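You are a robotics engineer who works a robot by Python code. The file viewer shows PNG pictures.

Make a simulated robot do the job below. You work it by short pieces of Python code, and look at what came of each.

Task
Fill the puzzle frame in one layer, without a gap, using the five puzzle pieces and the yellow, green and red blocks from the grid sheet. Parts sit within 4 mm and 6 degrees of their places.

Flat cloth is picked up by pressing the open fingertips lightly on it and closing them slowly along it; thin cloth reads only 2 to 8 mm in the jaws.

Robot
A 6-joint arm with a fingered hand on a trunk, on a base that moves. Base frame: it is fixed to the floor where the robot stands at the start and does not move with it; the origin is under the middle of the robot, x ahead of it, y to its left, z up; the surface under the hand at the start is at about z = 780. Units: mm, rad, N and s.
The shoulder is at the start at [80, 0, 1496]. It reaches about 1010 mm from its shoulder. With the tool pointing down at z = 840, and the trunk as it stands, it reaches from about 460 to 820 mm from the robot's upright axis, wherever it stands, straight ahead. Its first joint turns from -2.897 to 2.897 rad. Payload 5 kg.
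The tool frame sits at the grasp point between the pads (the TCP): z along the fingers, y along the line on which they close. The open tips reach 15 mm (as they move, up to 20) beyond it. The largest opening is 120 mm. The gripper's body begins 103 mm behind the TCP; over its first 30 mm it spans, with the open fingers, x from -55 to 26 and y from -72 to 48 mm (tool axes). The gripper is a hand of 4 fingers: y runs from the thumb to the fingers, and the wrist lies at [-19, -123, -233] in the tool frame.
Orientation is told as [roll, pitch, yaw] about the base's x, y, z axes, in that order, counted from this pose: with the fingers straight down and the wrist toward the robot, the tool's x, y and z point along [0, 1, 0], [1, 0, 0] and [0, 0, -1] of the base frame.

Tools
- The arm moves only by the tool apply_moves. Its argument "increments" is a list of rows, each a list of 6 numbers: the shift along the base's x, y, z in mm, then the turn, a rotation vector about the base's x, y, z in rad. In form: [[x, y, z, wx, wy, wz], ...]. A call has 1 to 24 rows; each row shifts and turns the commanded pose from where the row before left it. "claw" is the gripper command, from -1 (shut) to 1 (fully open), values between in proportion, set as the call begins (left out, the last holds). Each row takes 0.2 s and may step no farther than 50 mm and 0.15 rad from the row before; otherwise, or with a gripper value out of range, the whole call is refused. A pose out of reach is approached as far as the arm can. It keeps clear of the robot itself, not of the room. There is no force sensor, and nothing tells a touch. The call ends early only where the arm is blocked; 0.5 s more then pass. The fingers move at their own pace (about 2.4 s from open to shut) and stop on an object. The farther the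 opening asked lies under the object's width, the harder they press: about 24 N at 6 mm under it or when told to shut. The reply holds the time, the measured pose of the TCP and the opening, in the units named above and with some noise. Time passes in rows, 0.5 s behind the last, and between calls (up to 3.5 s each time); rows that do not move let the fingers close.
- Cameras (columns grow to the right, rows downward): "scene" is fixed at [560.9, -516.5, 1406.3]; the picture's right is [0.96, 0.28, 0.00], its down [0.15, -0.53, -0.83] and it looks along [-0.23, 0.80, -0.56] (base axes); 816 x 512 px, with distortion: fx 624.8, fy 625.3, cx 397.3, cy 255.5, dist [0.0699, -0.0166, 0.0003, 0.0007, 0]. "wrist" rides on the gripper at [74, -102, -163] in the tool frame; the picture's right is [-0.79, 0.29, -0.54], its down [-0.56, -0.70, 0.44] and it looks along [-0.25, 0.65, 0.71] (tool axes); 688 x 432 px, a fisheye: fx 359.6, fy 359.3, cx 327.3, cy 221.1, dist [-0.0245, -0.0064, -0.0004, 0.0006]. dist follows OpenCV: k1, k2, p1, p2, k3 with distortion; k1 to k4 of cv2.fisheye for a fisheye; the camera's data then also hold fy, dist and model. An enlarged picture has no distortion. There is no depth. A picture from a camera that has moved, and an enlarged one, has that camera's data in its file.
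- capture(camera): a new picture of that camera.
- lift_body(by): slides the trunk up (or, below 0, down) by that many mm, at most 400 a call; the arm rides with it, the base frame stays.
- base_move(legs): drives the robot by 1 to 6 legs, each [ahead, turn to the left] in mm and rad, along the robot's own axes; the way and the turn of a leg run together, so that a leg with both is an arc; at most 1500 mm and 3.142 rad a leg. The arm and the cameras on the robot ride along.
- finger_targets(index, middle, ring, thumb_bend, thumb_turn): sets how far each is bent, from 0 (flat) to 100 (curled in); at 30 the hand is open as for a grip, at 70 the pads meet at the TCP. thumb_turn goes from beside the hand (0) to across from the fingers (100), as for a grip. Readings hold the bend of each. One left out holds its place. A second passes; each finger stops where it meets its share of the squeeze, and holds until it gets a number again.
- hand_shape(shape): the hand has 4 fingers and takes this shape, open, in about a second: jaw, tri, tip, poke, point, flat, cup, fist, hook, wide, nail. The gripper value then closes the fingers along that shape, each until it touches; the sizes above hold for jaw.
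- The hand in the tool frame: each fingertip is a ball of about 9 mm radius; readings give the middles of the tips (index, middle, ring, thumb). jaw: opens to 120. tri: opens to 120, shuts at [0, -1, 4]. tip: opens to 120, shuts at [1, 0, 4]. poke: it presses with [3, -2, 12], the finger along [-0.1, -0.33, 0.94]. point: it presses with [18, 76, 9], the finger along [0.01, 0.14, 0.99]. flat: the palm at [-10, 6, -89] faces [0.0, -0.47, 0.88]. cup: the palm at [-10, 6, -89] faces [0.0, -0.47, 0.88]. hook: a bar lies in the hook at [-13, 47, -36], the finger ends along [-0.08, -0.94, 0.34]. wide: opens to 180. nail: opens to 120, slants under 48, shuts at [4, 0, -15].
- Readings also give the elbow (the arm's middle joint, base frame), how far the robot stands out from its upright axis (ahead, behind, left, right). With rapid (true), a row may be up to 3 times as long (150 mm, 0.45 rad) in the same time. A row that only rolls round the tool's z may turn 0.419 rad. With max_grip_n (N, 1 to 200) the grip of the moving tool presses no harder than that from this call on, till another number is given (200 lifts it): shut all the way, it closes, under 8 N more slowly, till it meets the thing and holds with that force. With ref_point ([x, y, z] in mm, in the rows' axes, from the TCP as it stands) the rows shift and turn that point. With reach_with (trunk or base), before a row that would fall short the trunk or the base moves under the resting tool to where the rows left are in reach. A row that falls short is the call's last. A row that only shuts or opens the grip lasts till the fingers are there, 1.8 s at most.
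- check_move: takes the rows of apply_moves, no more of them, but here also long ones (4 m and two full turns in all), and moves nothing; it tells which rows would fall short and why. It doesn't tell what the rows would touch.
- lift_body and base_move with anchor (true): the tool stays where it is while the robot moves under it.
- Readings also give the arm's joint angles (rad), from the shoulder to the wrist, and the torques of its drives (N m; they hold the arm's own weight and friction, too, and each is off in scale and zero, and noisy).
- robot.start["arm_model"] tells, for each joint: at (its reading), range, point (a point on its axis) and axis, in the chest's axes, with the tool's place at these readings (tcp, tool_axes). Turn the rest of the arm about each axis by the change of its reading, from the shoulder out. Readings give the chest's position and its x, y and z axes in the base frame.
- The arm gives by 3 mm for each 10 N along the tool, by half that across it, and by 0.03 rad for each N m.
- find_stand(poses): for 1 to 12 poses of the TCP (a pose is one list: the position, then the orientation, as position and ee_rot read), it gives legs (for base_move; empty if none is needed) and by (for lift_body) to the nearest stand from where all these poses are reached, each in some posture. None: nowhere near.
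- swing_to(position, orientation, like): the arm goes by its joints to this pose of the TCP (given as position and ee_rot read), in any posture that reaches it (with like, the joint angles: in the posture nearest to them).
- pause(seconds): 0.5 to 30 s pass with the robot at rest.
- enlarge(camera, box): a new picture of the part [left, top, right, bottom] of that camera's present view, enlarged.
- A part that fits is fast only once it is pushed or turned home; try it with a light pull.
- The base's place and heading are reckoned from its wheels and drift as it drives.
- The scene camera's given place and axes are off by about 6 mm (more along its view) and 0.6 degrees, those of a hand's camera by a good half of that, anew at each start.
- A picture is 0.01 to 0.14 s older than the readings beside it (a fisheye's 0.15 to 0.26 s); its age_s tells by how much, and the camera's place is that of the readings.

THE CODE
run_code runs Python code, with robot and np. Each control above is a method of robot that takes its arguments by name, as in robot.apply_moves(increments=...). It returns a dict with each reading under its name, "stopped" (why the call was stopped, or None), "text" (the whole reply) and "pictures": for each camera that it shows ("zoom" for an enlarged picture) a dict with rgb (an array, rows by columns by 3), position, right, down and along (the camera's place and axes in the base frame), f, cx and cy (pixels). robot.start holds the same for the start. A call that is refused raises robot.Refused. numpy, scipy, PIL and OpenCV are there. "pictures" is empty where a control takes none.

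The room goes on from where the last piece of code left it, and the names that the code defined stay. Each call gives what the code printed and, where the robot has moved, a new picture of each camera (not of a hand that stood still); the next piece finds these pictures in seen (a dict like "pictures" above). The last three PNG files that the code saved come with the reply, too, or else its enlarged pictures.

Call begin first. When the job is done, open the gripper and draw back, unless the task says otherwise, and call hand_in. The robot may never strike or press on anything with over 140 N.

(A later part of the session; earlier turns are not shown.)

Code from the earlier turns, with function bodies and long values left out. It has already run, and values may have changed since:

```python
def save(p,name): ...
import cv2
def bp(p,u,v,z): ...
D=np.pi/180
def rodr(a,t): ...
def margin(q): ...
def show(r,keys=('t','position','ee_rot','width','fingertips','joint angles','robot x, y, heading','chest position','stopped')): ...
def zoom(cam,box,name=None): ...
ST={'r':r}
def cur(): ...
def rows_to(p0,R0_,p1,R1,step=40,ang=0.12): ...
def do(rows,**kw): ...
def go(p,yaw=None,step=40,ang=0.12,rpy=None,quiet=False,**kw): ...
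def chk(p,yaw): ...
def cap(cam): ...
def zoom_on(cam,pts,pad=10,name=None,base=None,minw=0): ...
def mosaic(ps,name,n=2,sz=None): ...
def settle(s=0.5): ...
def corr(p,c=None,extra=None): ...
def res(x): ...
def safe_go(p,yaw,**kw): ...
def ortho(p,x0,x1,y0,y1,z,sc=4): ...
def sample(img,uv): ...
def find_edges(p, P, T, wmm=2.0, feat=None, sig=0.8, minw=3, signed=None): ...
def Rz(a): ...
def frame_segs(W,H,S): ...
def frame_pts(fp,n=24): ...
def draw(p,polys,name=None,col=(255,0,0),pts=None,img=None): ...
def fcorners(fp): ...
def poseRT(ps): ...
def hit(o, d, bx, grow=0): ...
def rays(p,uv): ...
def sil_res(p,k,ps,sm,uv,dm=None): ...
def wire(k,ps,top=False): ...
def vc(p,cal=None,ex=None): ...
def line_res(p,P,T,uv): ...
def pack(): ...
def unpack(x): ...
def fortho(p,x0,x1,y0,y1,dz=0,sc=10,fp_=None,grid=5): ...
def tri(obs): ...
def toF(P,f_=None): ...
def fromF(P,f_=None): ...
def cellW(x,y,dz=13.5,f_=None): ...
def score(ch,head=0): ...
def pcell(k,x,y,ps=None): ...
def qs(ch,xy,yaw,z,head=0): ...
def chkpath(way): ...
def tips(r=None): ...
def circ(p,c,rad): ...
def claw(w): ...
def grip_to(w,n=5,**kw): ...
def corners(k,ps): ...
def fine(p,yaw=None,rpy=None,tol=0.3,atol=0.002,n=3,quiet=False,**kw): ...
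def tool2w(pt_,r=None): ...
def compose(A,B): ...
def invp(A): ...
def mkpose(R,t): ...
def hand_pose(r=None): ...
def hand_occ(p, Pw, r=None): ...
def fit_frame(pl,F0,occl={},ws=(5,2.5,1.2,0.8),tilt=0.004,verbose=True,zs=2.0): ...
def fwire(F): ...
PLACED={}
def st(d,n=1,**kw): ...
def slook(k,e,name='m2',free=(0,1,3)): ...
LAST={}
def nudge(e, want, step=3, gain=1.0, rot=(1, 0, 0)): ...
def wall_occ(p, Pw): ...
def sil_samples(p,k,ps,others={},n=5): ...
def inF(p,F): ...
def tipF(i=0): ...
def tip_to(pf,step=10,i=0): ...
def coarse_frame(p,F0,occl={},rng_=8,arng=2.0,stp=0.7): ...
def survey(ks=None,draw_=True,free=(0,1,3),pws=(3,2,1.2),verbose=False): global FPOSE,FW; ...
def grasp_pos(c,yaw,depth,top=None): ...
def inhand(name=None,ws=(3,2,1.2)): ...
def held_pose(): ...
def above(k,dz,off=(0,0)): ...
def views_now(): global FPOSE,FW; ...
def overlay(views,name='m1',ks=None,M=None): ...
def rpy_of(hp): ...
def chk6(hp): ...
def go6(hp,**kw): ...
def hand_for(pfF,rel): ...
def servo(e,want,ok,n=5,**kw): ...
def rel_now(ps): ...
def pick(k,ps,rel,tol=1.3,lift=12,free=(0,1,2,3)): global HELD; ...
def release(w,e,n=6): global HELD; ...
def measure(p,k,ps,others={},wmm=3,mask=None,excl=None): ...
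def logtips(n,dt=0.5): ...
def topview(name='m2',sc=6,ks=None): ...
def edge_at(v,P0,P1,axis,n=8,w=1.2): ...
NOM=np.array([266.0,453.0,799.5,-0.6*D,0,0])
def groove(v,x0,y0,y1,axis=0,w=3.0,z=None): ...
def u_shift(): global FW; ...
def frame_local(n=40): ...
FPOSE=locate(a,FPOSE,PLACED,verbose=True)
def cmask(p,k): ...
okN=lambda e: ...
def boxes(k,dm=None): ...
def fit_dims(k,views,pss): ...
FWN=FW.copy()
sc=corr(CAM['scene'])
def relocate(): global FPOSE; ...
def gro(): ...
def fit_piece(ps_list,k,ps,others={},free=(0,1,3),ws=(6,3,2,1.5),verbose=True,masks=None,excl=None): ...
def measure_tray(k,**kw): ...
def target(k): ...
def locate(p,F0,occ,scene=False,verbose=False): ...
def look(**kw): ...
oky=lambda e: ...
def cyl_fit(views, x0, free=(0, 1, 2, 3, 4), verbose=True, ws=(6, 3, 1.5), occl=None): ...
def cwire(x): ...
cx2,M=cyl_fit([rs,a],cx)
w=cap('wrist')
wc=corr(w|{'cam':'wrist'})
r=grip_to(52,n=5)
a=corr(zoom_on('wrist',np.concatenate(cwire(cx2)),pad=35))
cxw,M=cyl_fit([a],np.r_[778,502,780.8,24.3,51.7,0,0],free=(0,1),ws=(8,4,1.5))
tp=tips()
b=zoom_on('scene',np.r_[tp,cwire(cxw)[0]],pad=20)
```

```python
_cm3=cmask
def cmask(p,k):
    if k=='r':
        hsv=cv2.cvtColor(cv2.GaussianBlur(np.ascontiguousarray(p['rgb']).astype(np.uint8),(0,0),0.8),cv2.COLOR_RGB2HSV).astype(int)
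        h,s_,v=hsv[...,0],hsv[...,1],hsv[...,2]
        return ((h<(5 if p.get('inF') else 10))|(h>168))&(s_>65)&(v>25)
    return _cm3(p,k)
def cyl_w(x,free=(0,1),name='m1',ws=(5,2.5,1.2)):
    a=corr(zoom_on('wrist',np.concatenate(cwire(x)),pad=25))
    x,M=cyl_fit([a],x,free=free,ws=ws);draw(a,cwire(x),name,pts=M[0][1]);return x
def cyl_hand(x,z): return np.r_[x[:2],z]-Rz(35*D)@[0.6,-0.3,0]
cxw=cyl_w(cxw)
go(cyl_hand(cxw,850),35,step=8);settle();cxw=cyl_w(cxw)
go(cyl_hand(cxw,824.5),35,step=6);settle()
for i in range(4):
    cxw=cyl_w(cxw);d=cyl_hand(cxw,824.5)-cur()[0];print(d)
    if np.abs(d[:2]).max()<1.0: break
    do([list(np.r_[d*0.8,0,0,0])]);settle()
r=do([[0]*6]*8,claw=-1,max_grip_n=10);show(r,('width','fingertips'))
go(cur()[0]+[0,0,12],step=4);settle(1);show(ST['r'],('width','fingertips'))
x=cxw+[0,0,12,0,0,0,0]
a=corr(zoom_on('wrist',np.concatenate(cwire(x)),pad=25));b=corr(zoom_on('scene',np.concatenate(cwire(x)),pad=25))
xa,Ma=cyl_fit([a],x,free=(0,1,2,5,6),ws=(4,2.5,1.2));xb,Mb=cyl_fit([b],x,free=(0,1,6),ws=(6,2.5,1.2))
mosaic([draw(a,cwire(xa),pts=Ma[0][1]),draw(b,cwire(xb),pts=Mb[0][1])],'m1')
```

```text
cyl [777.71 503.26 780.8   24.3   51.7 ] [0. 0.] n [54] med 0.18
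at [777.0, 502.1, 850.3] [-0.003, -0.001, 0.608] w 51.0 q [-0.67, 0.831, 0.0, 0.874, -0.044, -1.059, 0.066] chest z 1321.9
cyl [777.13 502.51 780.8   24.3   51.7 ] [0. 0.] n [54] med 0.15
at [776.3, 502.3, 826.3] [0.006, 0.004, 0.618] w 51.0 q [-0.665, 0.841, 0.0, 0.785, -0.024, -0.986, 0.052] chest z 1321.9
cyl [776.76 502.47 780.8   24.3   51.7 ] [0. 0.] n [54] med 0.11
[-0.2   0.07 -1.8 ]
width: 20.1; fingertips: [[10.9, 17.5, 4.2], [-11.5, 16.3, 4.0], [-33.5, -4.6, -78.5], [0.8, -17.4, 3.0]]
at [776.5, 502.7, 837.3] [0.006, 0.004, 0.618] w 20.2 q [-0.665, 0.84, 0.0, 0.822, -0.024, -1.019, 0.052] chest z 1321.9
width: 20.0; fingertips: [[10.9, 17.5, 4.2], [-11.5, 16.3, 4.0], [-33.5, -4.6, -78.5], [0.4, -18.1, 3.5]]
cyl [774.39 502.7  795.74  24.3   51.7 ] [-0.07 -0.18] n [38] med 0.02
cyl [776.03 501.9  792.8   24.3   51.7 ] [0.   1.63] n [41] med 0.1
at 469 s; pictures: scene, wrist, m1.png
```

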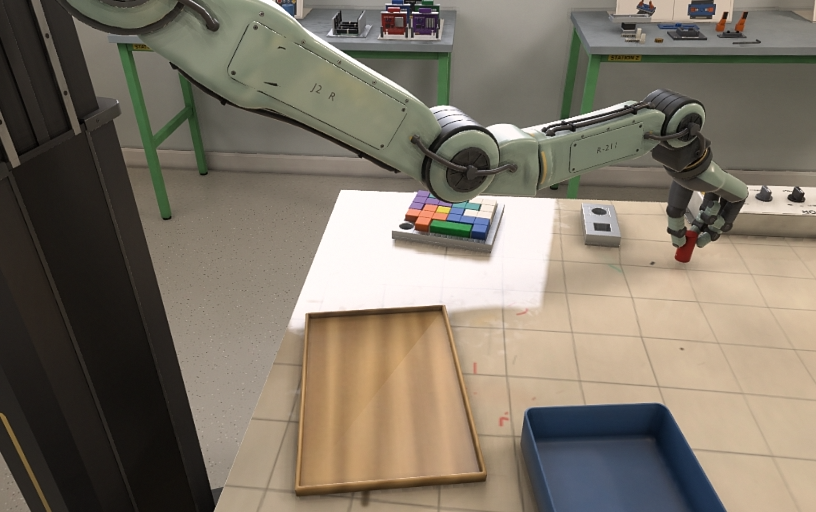

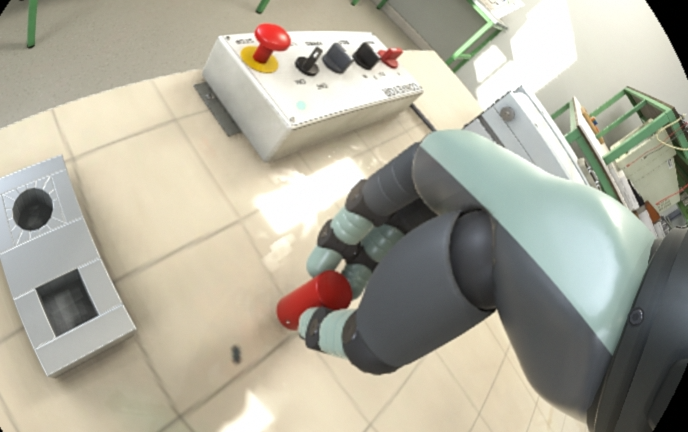

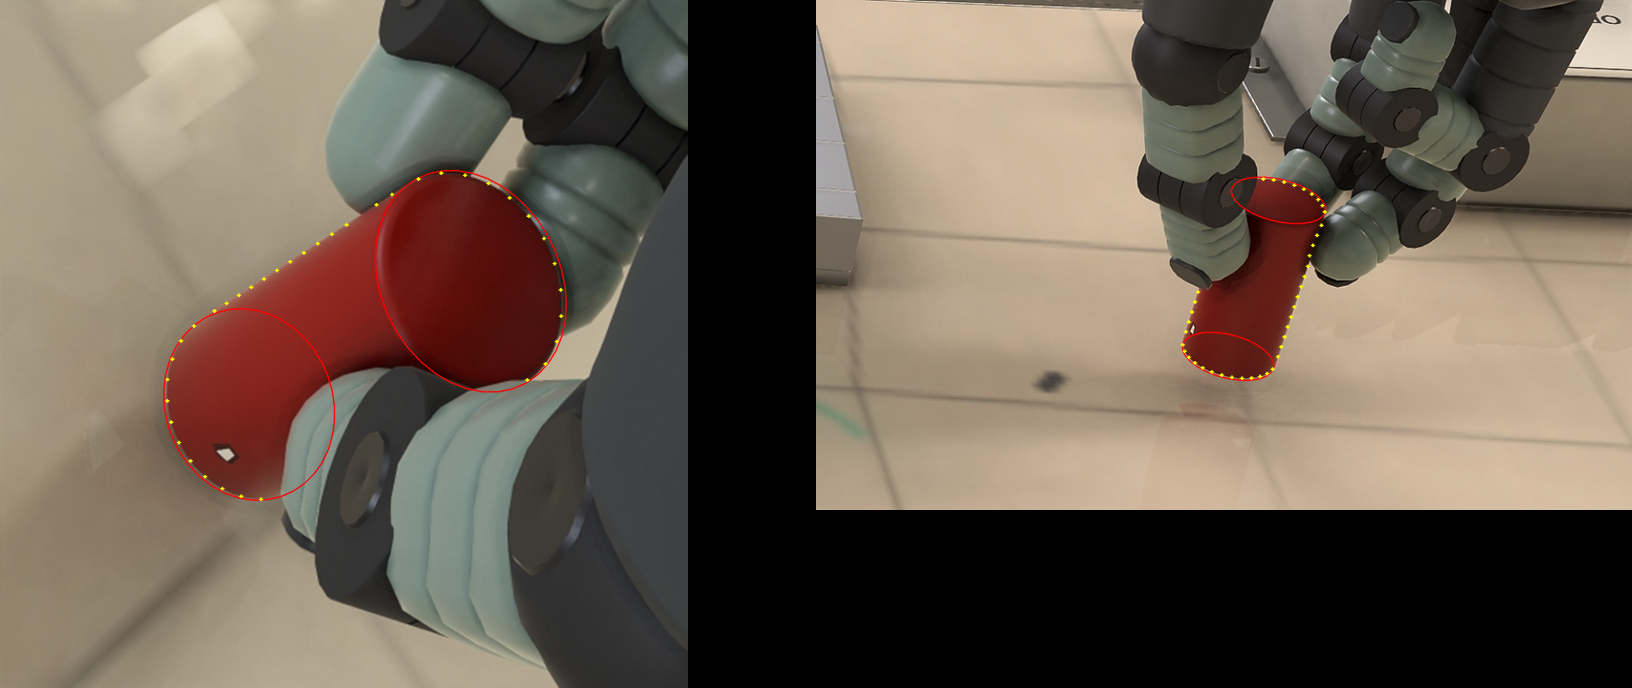

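```python
relc=np.r_[poseRT(hand_pose())[0].T@((xa[:3]+[0.6,0,-1])-hand_pose()[:3])];print(relc)
safe_go(cur()[0]*[1,1,0]+[0,0,890],35,step=12)
safe_go((620,390,890),20,step=25)
ST['r']=robot.lift_body(by=135,anchor=True)
ST['r']=robot.base_move(legs=[[-100,0]]);settle(1);show(ST['r'])
SOCK=np.array([22.6,22.4,0])
sw=poseRT(NOM)[0]@SOCK+NOM[:3]
safe_go((330,400,885),0,step=25)
safe_go(np.r_[sw[:2]-relc[:2],799.5+24-relc[2]],0,step=20);settle()
def cyl_look(name='m1',ws=(4,2.5,1.2),verbose=False):
    global FPOSE,relc
    w=cap('wrist')
    a=corr(zoom_on('wrist',np.concatenate(fwire(NOM)),pad=8,base=w));FPOSE=locate(a,FPOSE,PLACED,verbose=verbose)
    hp=hand_pose();R,t=poseRT(FPOSE);bw=poseRT(hp)[0]@relc+hp[:3]
    x=np.r_[R.T@(bw-t),24.3,51.7,LAST.get('ct',np.zeros(2))]
    pts=np.r_[np.concatenate(cwire(x)),cwire(np.r_[SOCK,45,0,0,0])[0]]
    b=inF(corr(zoom_on('wrist',pts@R.T+t,pad=10,base=w)),FPOSE)
    R2,t2=poseRT(FWN);c=inF(corr(zoom_on('scene',pts@R2.T+t2,pad=12)),FWN)
    x,M=cyl_fit([b,c],x,free=(0,1,2,5,6),ws=ws,verbose=False,occl=wall_occ)
    relc=poseRT(hp)[0].T@(R@x[:3]+t-hp[:3]);LAST['ct']=x[5:];LAST['cyl']=x
    ims=[]
    for v,m in zip((b,c),M):
        im=draw(v,cwire(x),pts=m[1]);ims.append(draw(v,cwire(np.r_[SOCK,28.5,0,0,0])+fwire(np.zeros(6)),img=im,col=(0,255,0)))
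    if name: mosaic(ims,name)
    e=np.r_[x[:3]-SOCK,0,x[5:]]
    print('t',ST['r']['t'],'bottom - socket',e[:3],'tilt',np.degrees(x[5:]),'rel',relc,'n',[len(m[0]) for m in M],'w',ST['r']['width'])
    return e
e=cyl_look(verbose=True,ws=(6,4,2,1.2))
```

```text
[ -1.06   0.62 -42.47]
at [776.0, 502.2, 890.3] [0.0, -0.002, 0.613] w 20.0 q [-0.668, 0.841, 0.0, 0.972, -0.037, -1.168, 0.058] chest z 1321.9
at [620.8, 390.5, 889.8] [0.004, -0.002, 0.351] w 20.3 q [-0.754, 0.367, 0.0, 1.833, -0.236, -1.588, 0.323] chest z 1322.0
t: 478.1; position: [520.9, 390.0, 889.1]; ee_rot: [-0.002, -0.005, 0.344]; width: 16.3; fingertips: [[10.9, 17.6, 5.2], [-12.0, 16.1, 3.9], [-33.5, -4.6, -78.5], [-0.4, -19.1, 4.3]]; joint angles: [-0.759, 0.258, 0.0, 1.574, -0.262, -1.236, 0.422]; robot x, y, heading: [-17.3, -2.7, -0.006]; chest position: [-19.9, 0.5, 1455.9]; stopped: None
at [328.7, 398.3, 886.6] [0.002, -0.002, -0.002] w 16.3 q [-1.21, 0.077, 0.0, 1.803, -0.599, -1.609, 1.101] chest z 1455.9
at [291.0, 474.8, 864.6] [0.0, -0.001, -0.002] w 17.5 q [-1.344, 0.218, 0.0, 1.559, -0.628, -1.6, 1.267] chest z 1455.9
  locate wrist [ 0  2 18 28  0  0  9  6] [265.68 451.57 799.83] [-0.15  1.25  0.37]
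t 482.4 bottom - socket [ 2.19  0.79 19.38] tilt [-0.84  0.18] rel [ -0.39  -0.42 -44.95] n [40, 33] w 17.5
at 482 s; pictures: scene, wrist, m1.png
```

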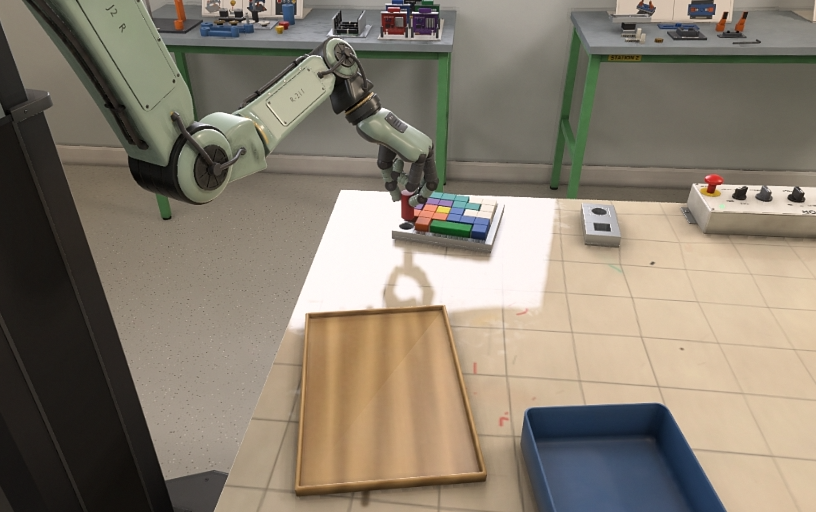

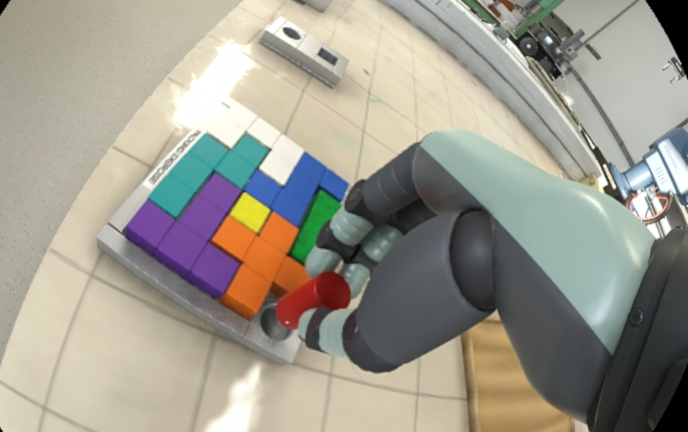

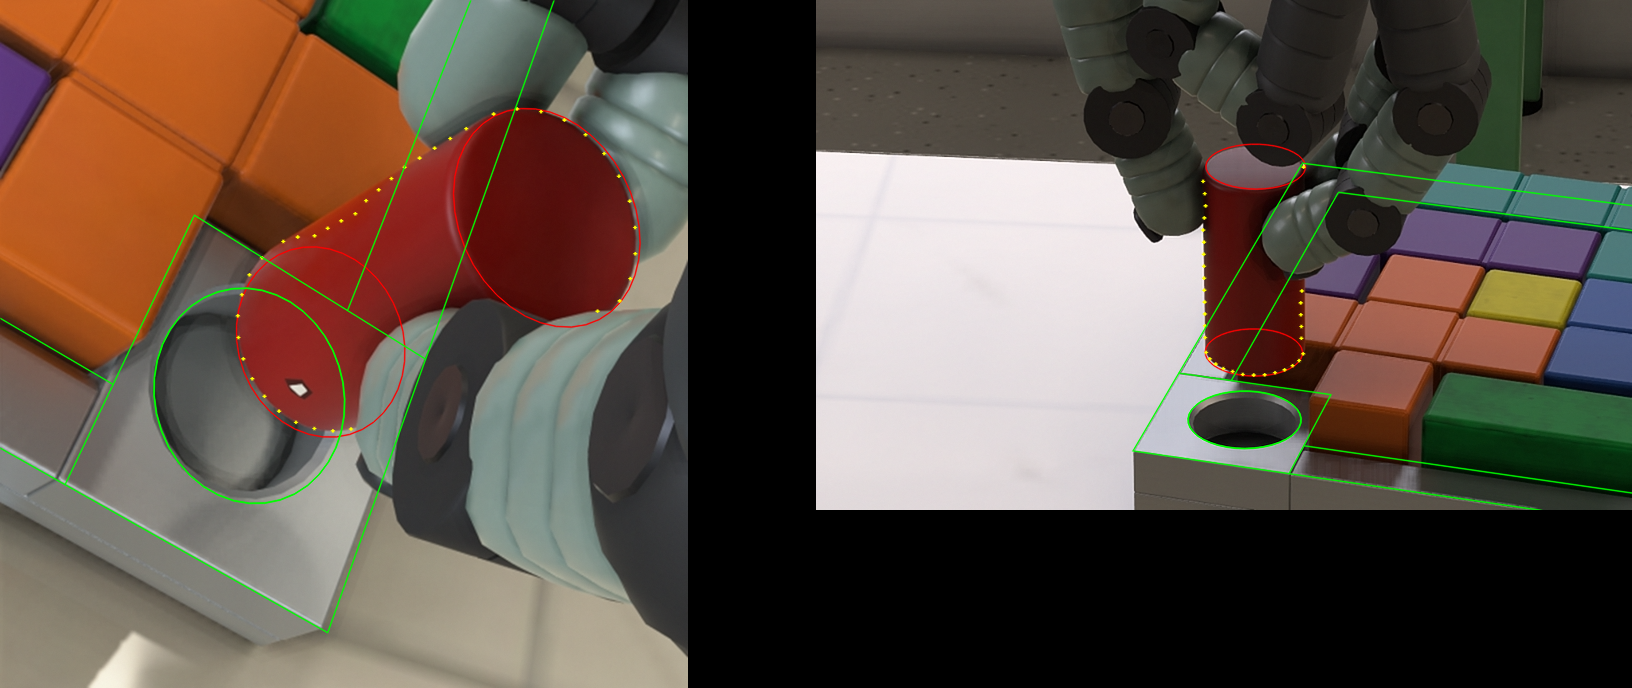

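```python
_fl2=frame_local
def frame_local(n=40):
    P_,T_,ID=_fl2(n);a=np.linspace(0,2*np.pi,n,endpoint=False)
    return np.r_[P_,SOCK+14.25*np.c_[np.cos(a),np.sin(a),0*a]],np.r_[T_,np.c_[-np.sin(a),np.cos(a),0*a]],np.r_[ID,[4]*n]
def cyl_look(name='m1',ws=(4,2.5,1.2),verbose=False):
    global FPOSE,relc
    w=cap('wrist')
    a=corr(zoom_on('wrist',np.concatenate(fwire(NOM)),pad=8,base=w));FPOSE=locate(a,FPOSE,PLACED,verbose=verbose)
    hp=hand_pose();R,t=poseRT(FPOSE);bw=poseRT(hp)[0]@relc+hp[:3]
    x=np.r_[R.T@(bw-t),24.3,51.7,LAST.get('ct',np.zeros(2))]
    pts=np.r_[np.concatenate(cwire(x)),cwire(np.r_[SOCK,55,0,0,0])[0]]
    b=corr(zoom_on('wrist',pts@R.T+t,pad=10,base=w))
    FPOSE,_=fit_frame([a,b],FPOSE,{k:compose(FPOSE,v) for k,v in PLACED.items()},ws=(1.2,0.8,0.5),tilt=0.01,verbose=verbose);R,t=poseRT(FPOSE)
    b=inF(b,FPOSE)
    R2,t2=poseRT(FWN);c=inF(corr(zoom_on('scene',pts@R2.T+t2,pad=8)),FWN)
    x,M=cyl_fit([b,c],x,free=(0,1,2,5,6),ws=ws,verbose=False,occl=wall_occ)
    relc=poseRT(hp)[0].T@(R@x[:3]+t-hp[:3]);LAST['ct']=x[5:];LAST['cyl']=x
    ims=[]
    for v,m in zip((b,c),M):
        im=draw(v,cwire(x),pts=m[1]);ims.append(draw(v,cwire(np.r_[SOCK,28.5,0,0,0])+fwire(np.zeros(6)),img=im,col=(0,255,0)))
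    if name: mosaic(ims,name)
    e=np.r_[x[:3]-SOCK,0,x[5:]]
    print('t',ST['r']['t'],'bottom - socket',e[:3],'tilt',np.degrees(x[5:]),'rel',relc,'n',[len(m[0]) for m in M],'w',ST['r']['width'])
    return e
e=cyl_look(verbose=True)
nudge(e,(-0.3,-0.3,15,0));e=cyl_look()
nudge(e,(0,0,3,0));e=cyl_look()
for i in range(5):
    if np.hypot(e[0],e[1])<0.7 and e[2]<3.5: break
    nudge(e,(0,0,2.2,0),gain=0.8);e=cyl_look()
```

```text
locate wrist [ 0 15 18 13 14  0  2  6] [266.01 452.3  800.5 ] [-0.35  0.04 -0.38]
frame [266.6  451.95 798.95] [-0.17  0.99  0.18] n [array([ 2,  1, 28, 16, 19,  0,  8,  8]), array([ 3,  0,  0, 14, 19,  0])] med 0.14 inl 0.79
t 482.4 bottom - socket [ 2.08  0.66 19.5 ] tilt [0.03 0.47] rel [  0.37  -0.1  -45.74] n [40, 33] w 17.5
t 483.2 bottom - socket [-0.26  0.13 15.34] tilt [0.43 0.09] rel [  1.35   1.33 -44.57] n [40, 34] w 17.5
t 484.5 bottom - socket [0.94 1.   3.21] tilt [0.95 0.26] rel [  0.44   1.42 -45.09] n [40, 34] w 17.5
t 485.0 bottom - socket [0.53 0.53 2.21] tilt [1.13 0.13] rel [  0.84   2.09 -45.02] n [40, 34] w 17.5
t 485.5 bottom - socket [-0.05  0.18  1.76] tilt [ 0.83 -0.24] rel [  0.03   2.11 -46.19] n [40, 34] w 17.8
at 486 s; pictures: scene, wrist, m1.png
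```

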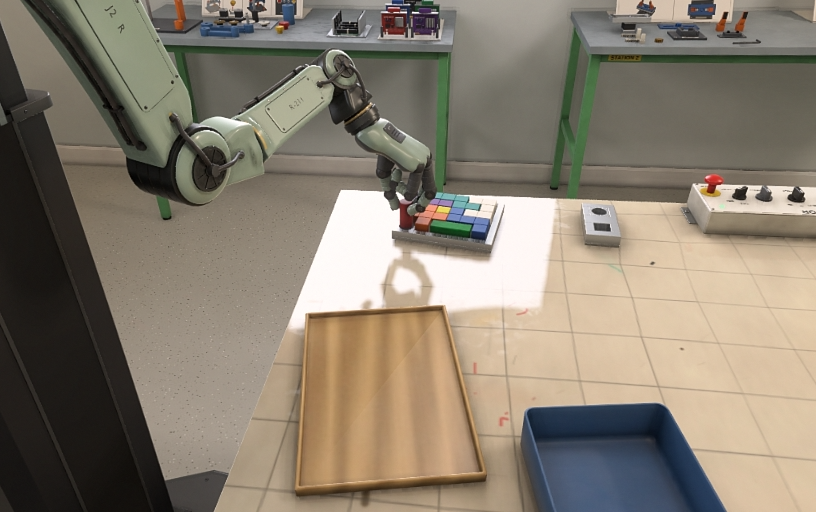

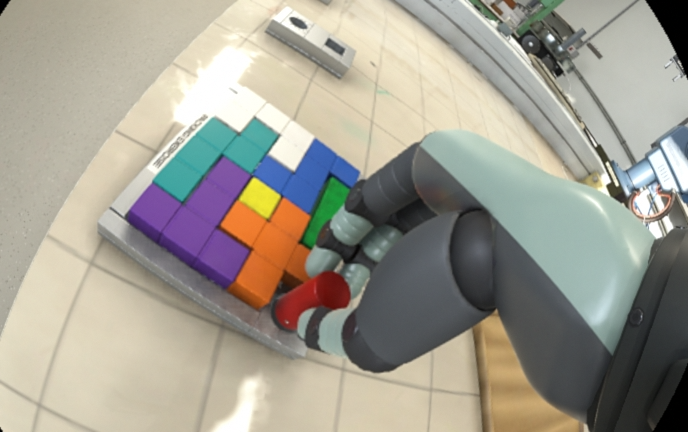

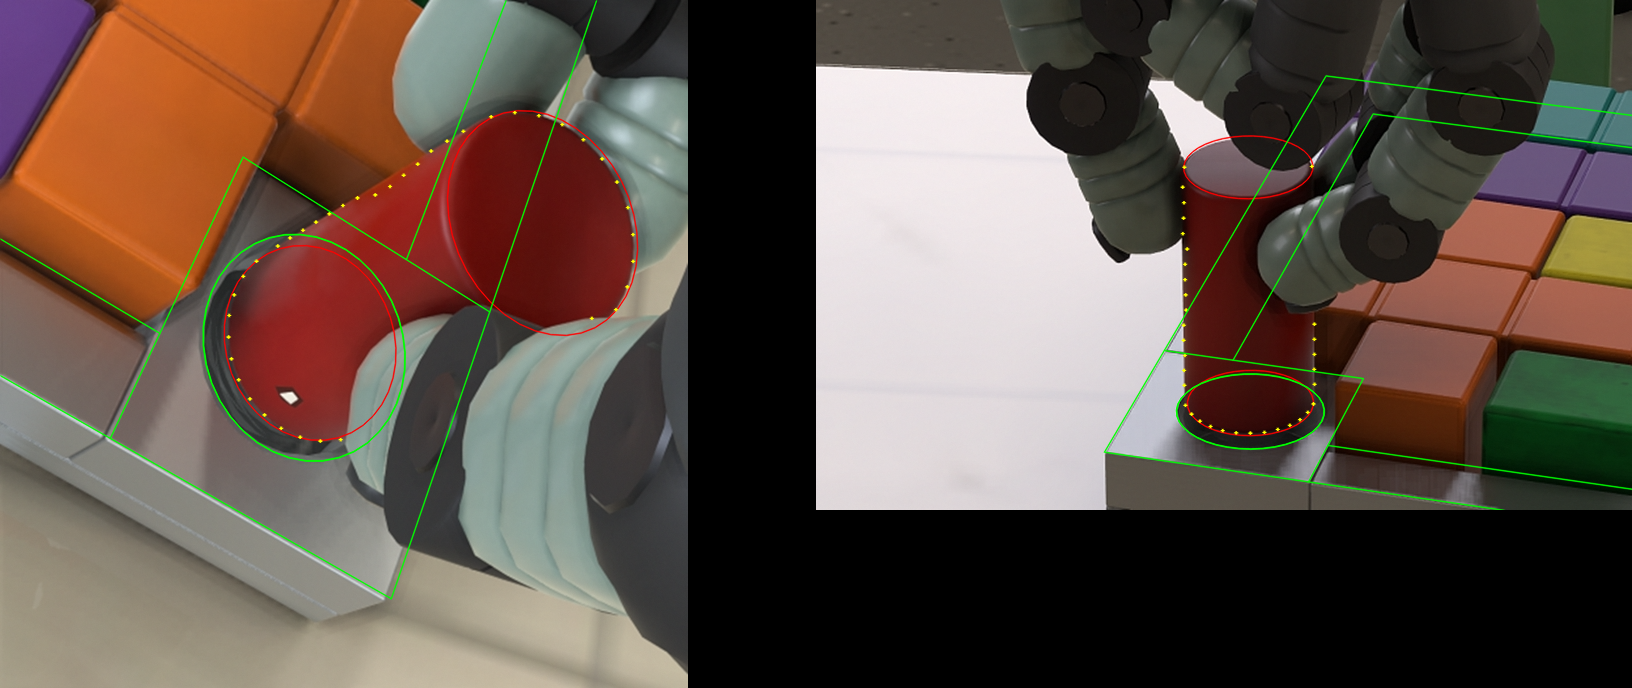

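```python
e=cyl_look(); print(e); print(cur())
```

```text
t 485.5 bottom - socket [-0.04  0.17  1.76] tilt [ 0.69 -0.27] rel [  0.06   2.12 -46.26] n [40, 34] w 17.8
[-0.04  0.17  1.76  0.    0.01 -0.  ]
(array([286.8, 472.5, 847.8]), Rotation.from_matrix(array([[ 1., -0., -0.],
                            [ 0.,  1., -0.],
                            [ 0.,  0.,  1.]])))
at 486 s; pictures: m1.png
```

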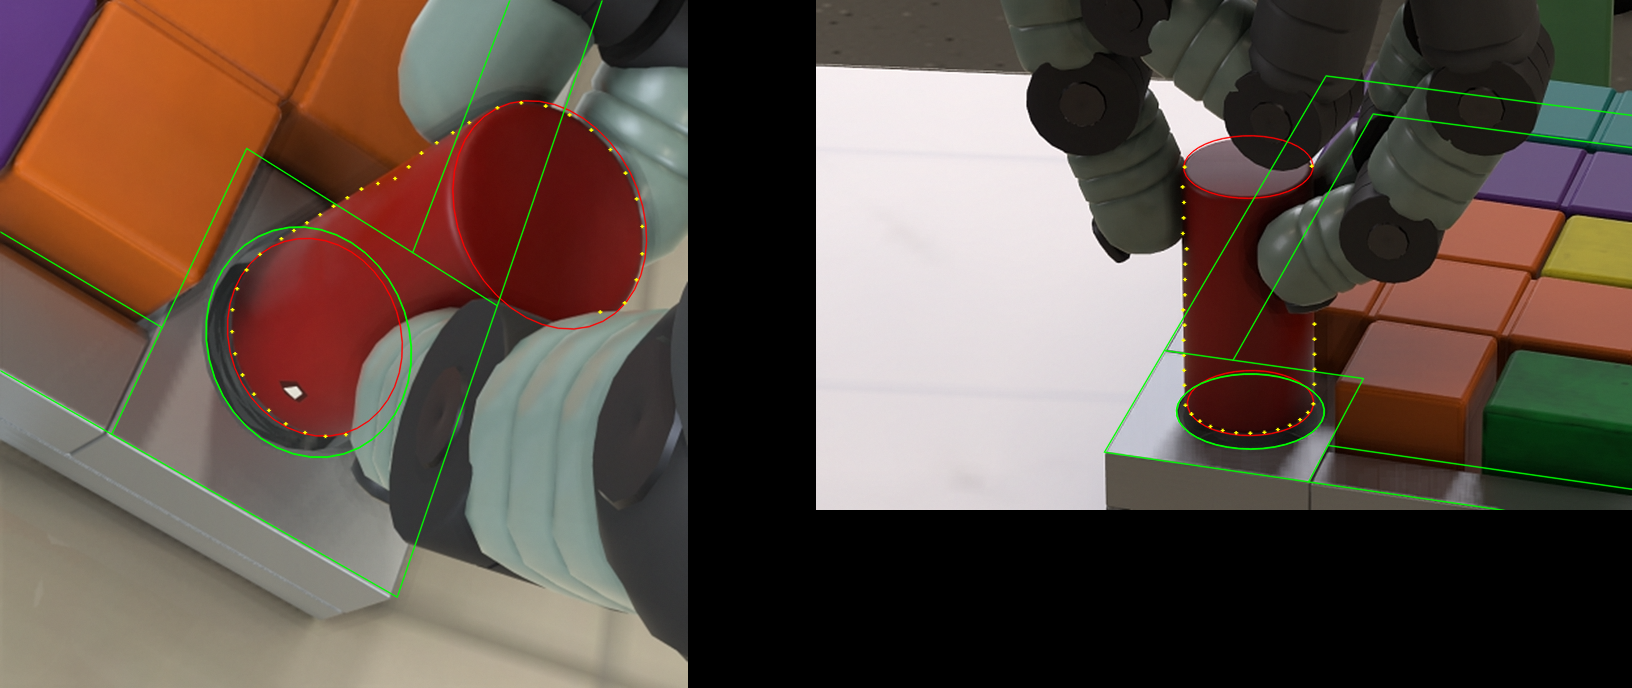

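```python
nudge(e,(0,0,-3,0),step=2); e=cyl_look(); print(cur()[0], ST['r']['position'])
```

```text
locate wrist [ 0  3 19 18 15  0  3  0] [266.2  452.5  798.82] [-0.44  0.21 -0.05]
t 486.4 bottom - socket [-0.58 -0.81 -0.98] tilt [0.62 0.1 ] rel [  1.8    0.63 -45.98] n [31, 18] w 17.8
[286.5 473.3 843.8] [286.5, 473.3, 843.8]
at 486 s; pictures: scene, wrist, m1.png
```

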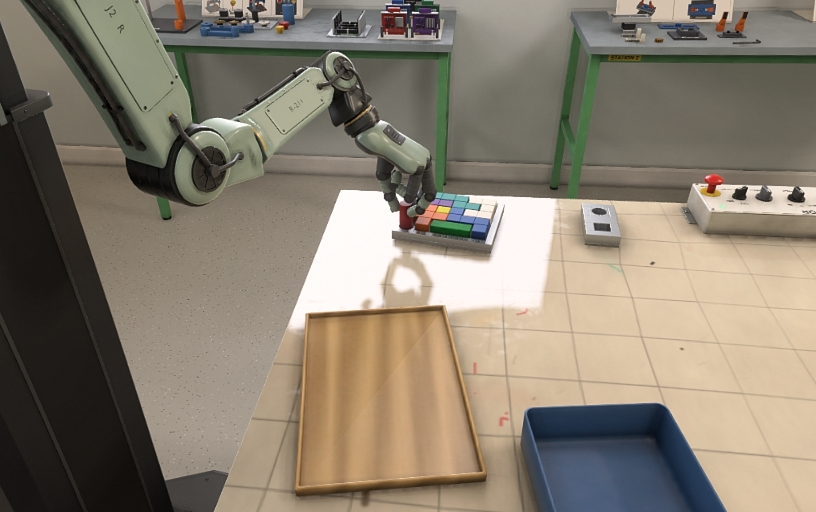

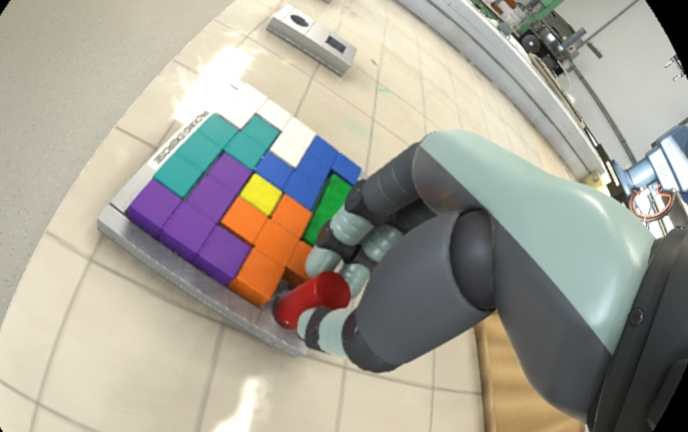

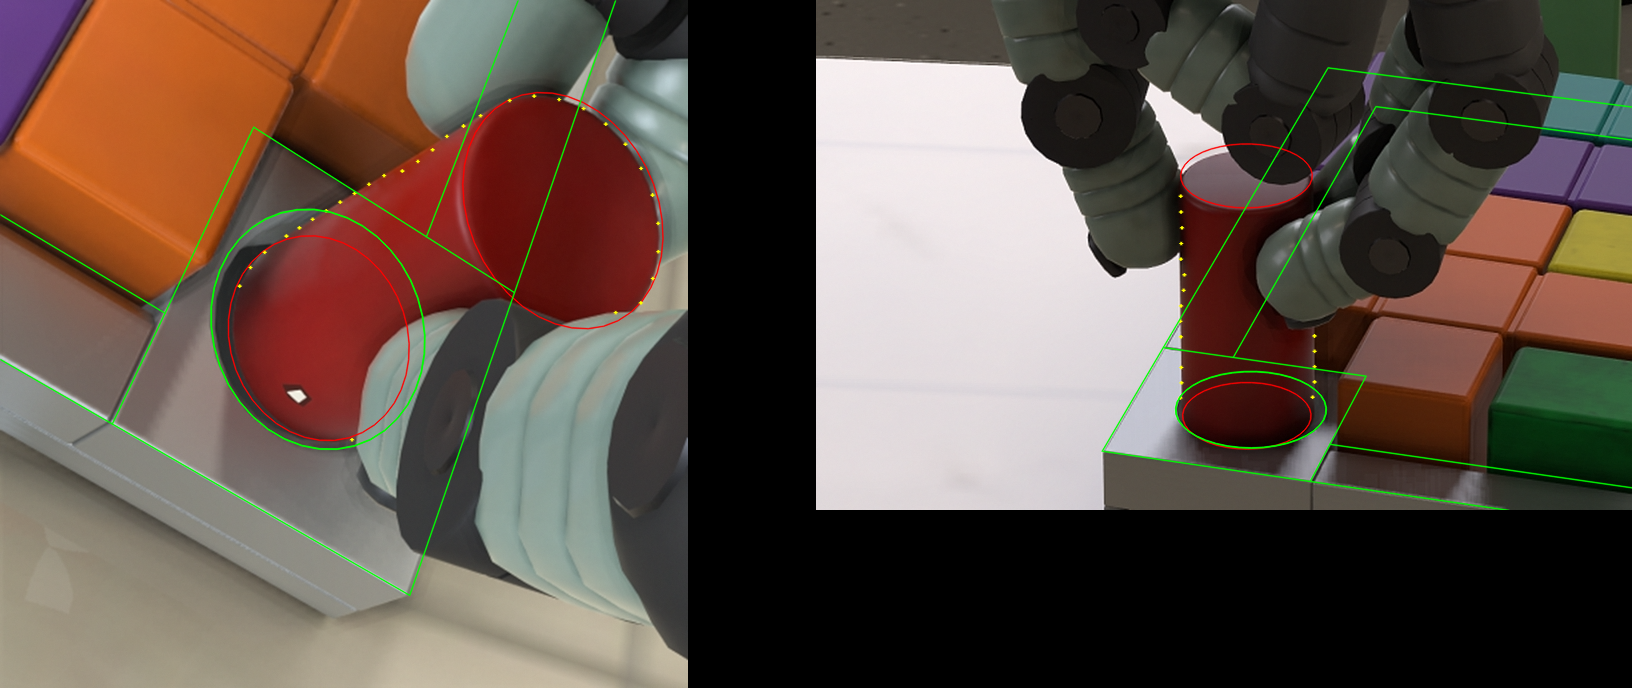

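```python
do([[0,0,-2,0,0,0]]*2); e=cyl_look(); print(cur()[0], ST['r']['position'], ST['r']['stopped'])
```

```text
locate wrist [ 0  2 19 18 17  0  3  0] [265.71 452.72 797.67] [-0.39  0.   -0.22]
t 487.0 bottom - socket [-0.14 -0.13 -4.86] tilt [ 1.33 -0.38] rel [  1.59   3.06 -46.65] n [26, 17] w 17.8
[286.7 471.8 839.2] [286.7, 471.8, 839.2] None
at 487 s; pictures: scene, wrist, m1.png
```

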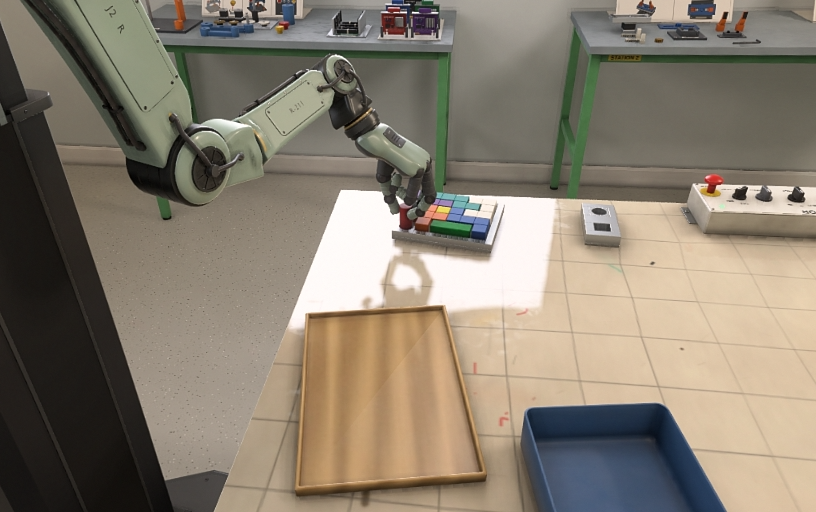

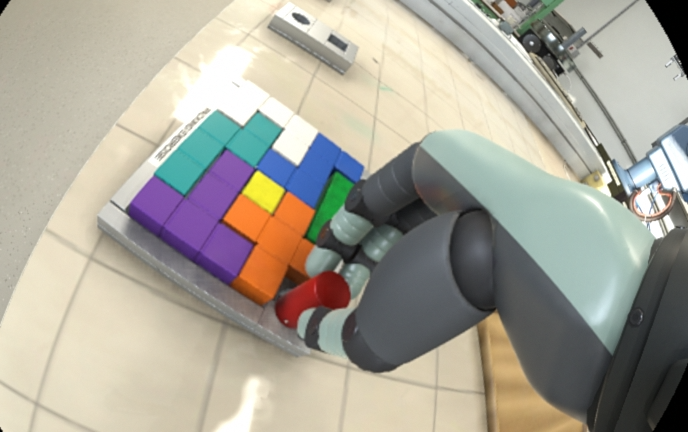

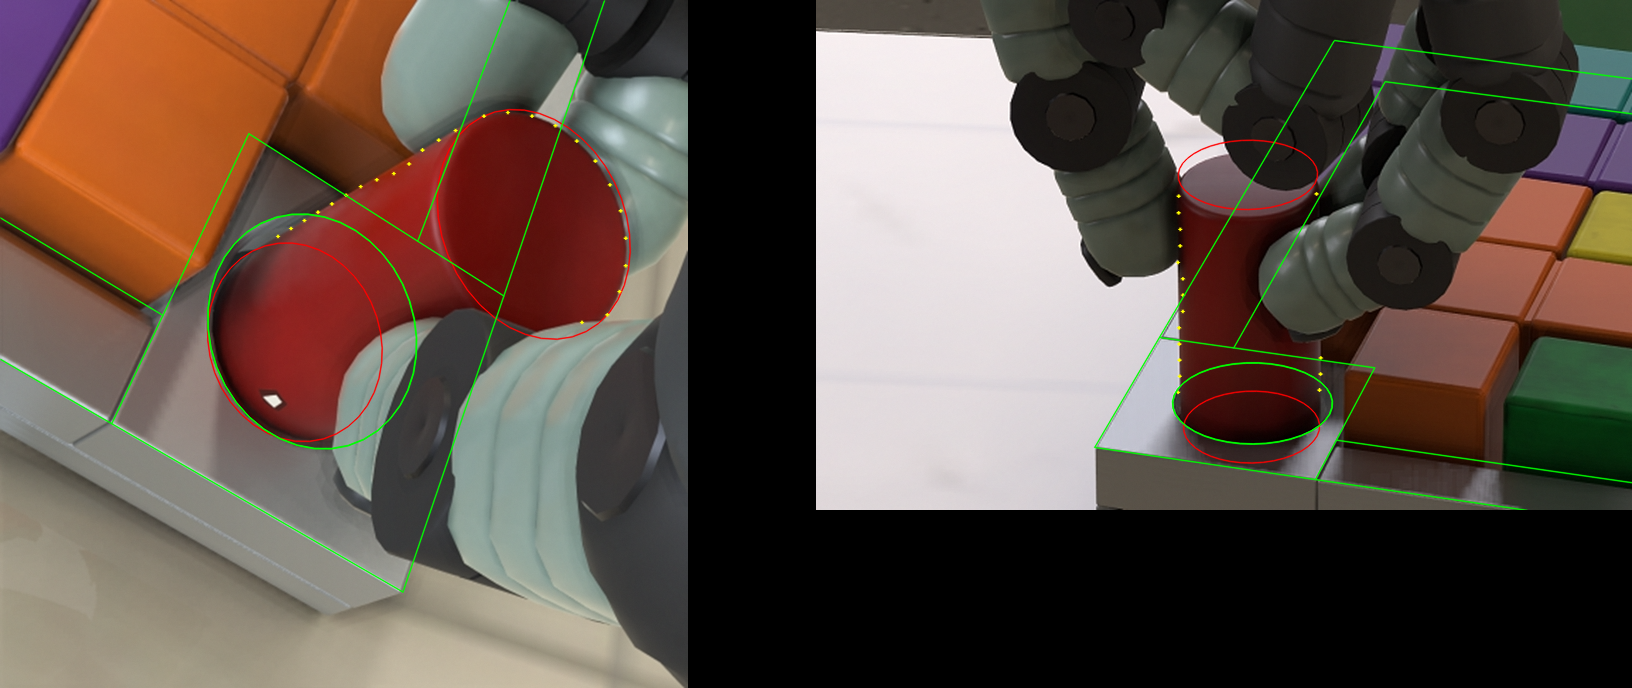

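```python
do([[0,0,-1.75,0,0,0]]*2); e=cyl_look(); print(cur()[0], ST['r']['position'], ST['r']['stopped']); print([tipF(i) for i in range(4)])
```

```text
locate wrist [ 0  2 12 19  6  0  1  0] [266.43 453.31 800.41] [-0.3  -0.   -0.05]
t 487.8 bottom - socket [ -0.38   0.31 -10.  ] tilt [2.14 0.43] rel [  2.49   2.3  -45.67] n [25, 16] w 17.8
[286.2 473.7 834.9] [286.2, 473.7, 834.9] None
[array([37.58, 30.76, 31.  ]), array([35.43,  8.35, 30.59]), array([ 15.7 , -13.87, 114.32]), array([ 0.75, 19.92, 31.74])]
at 488 s; pictures: scene, wrist, m1.png
```

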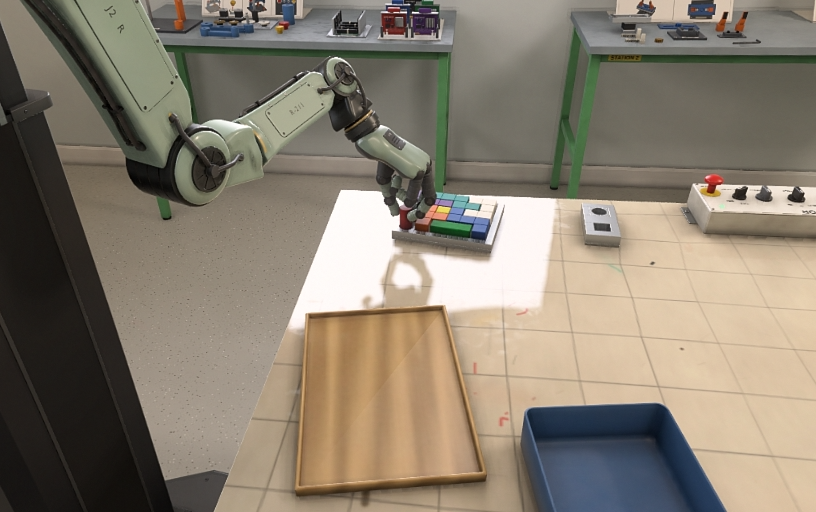

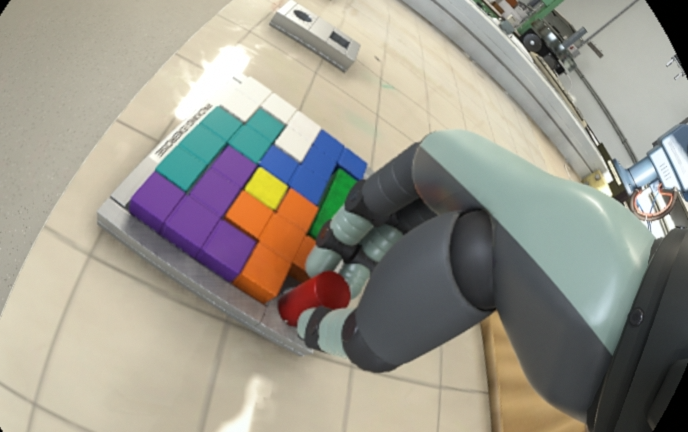

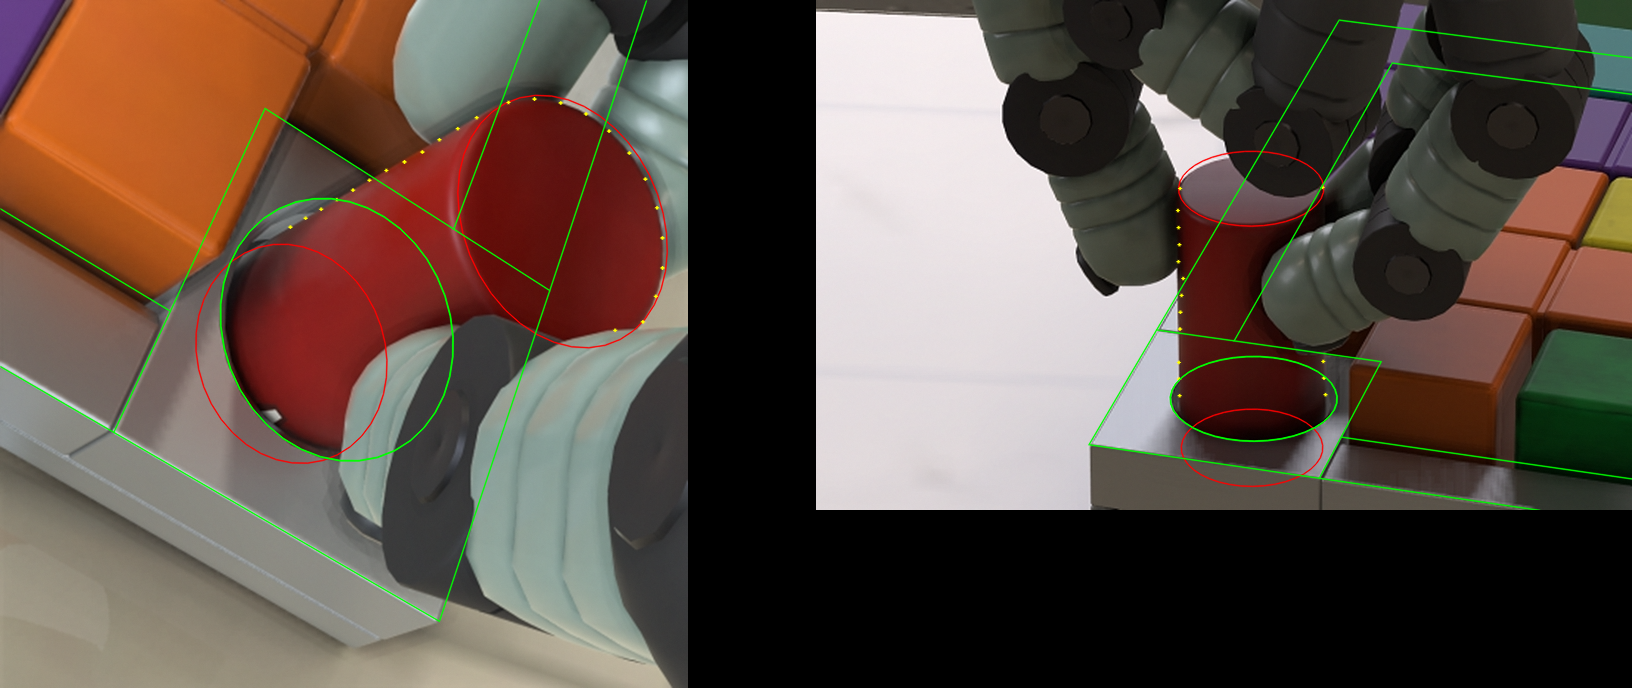

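```python
do([[0,0,-0.7,0,0,0]]); r=grip_to(50,n=7); print([tipF(i) for i in range(4)]); e=cyl_look()
```

```text
w 50.9 tips [10.8, 34.1, 4.2] [0.3, -34.5, 3.0]
[array([53.89, 30.08, 31.56]), array([53.84,  7.98, 31.64]), array([ 11.97, -13.95, 101.03]), array([-14.64,  19.12,  32.98])]
t 490.9 bottom - socket [  0.03  -0.25 -11.83] tilt [-0.06 -0.39] rel [  2.87   1.87 -47.27] n [32, 22] w 50.9
at 491 s; pictures: scene, wrist, m1.png
```

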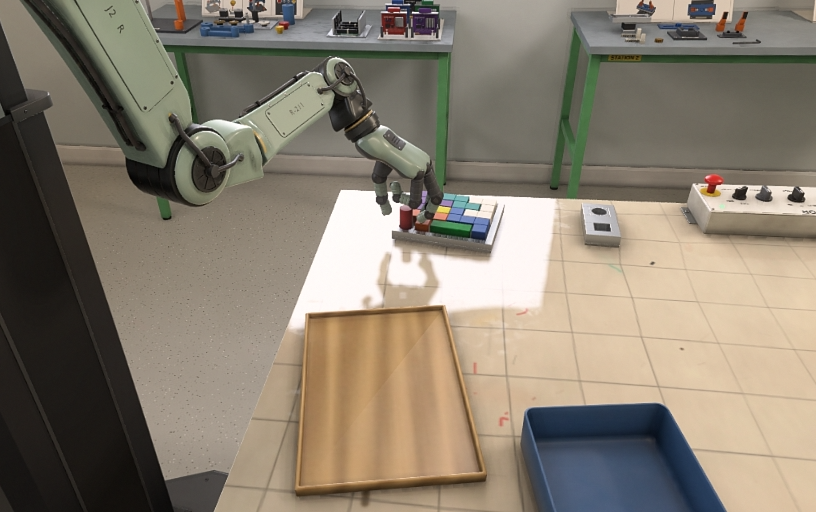

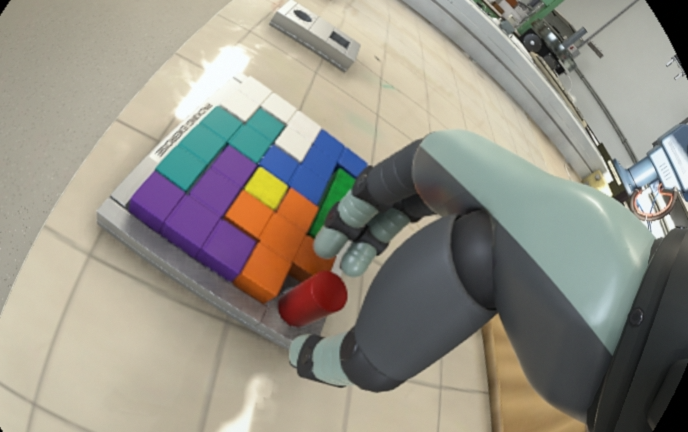

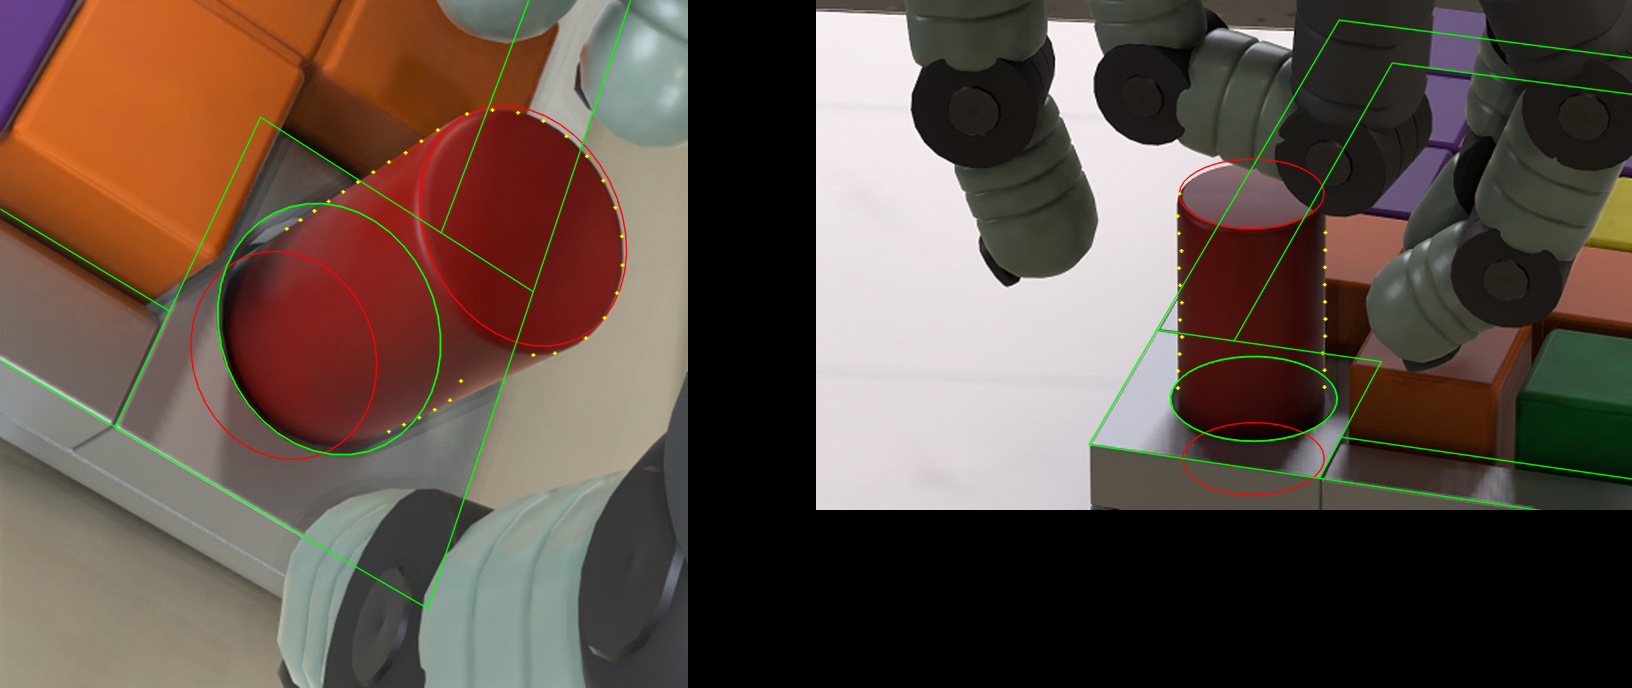

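```python
do([[0,0,6,0,0,0]]*5+[[0,0,15,0,0,0]]*4); print(cur()[0]); print([tipF(i) for i in range(4)])
zoom('scene',[380,175,515,259],'m1')
```

```text
[286.4 472.1 924.8]
[array([ 54.42,  29.39, 120.84]), array([ 54.38,   7.29, 120.91]), array([ 12.51, -14.72, 190.27]), array([-14.1 ,  18.39, 122.24])]
at 493 s; pictures: scene, wrist, m1.png
```

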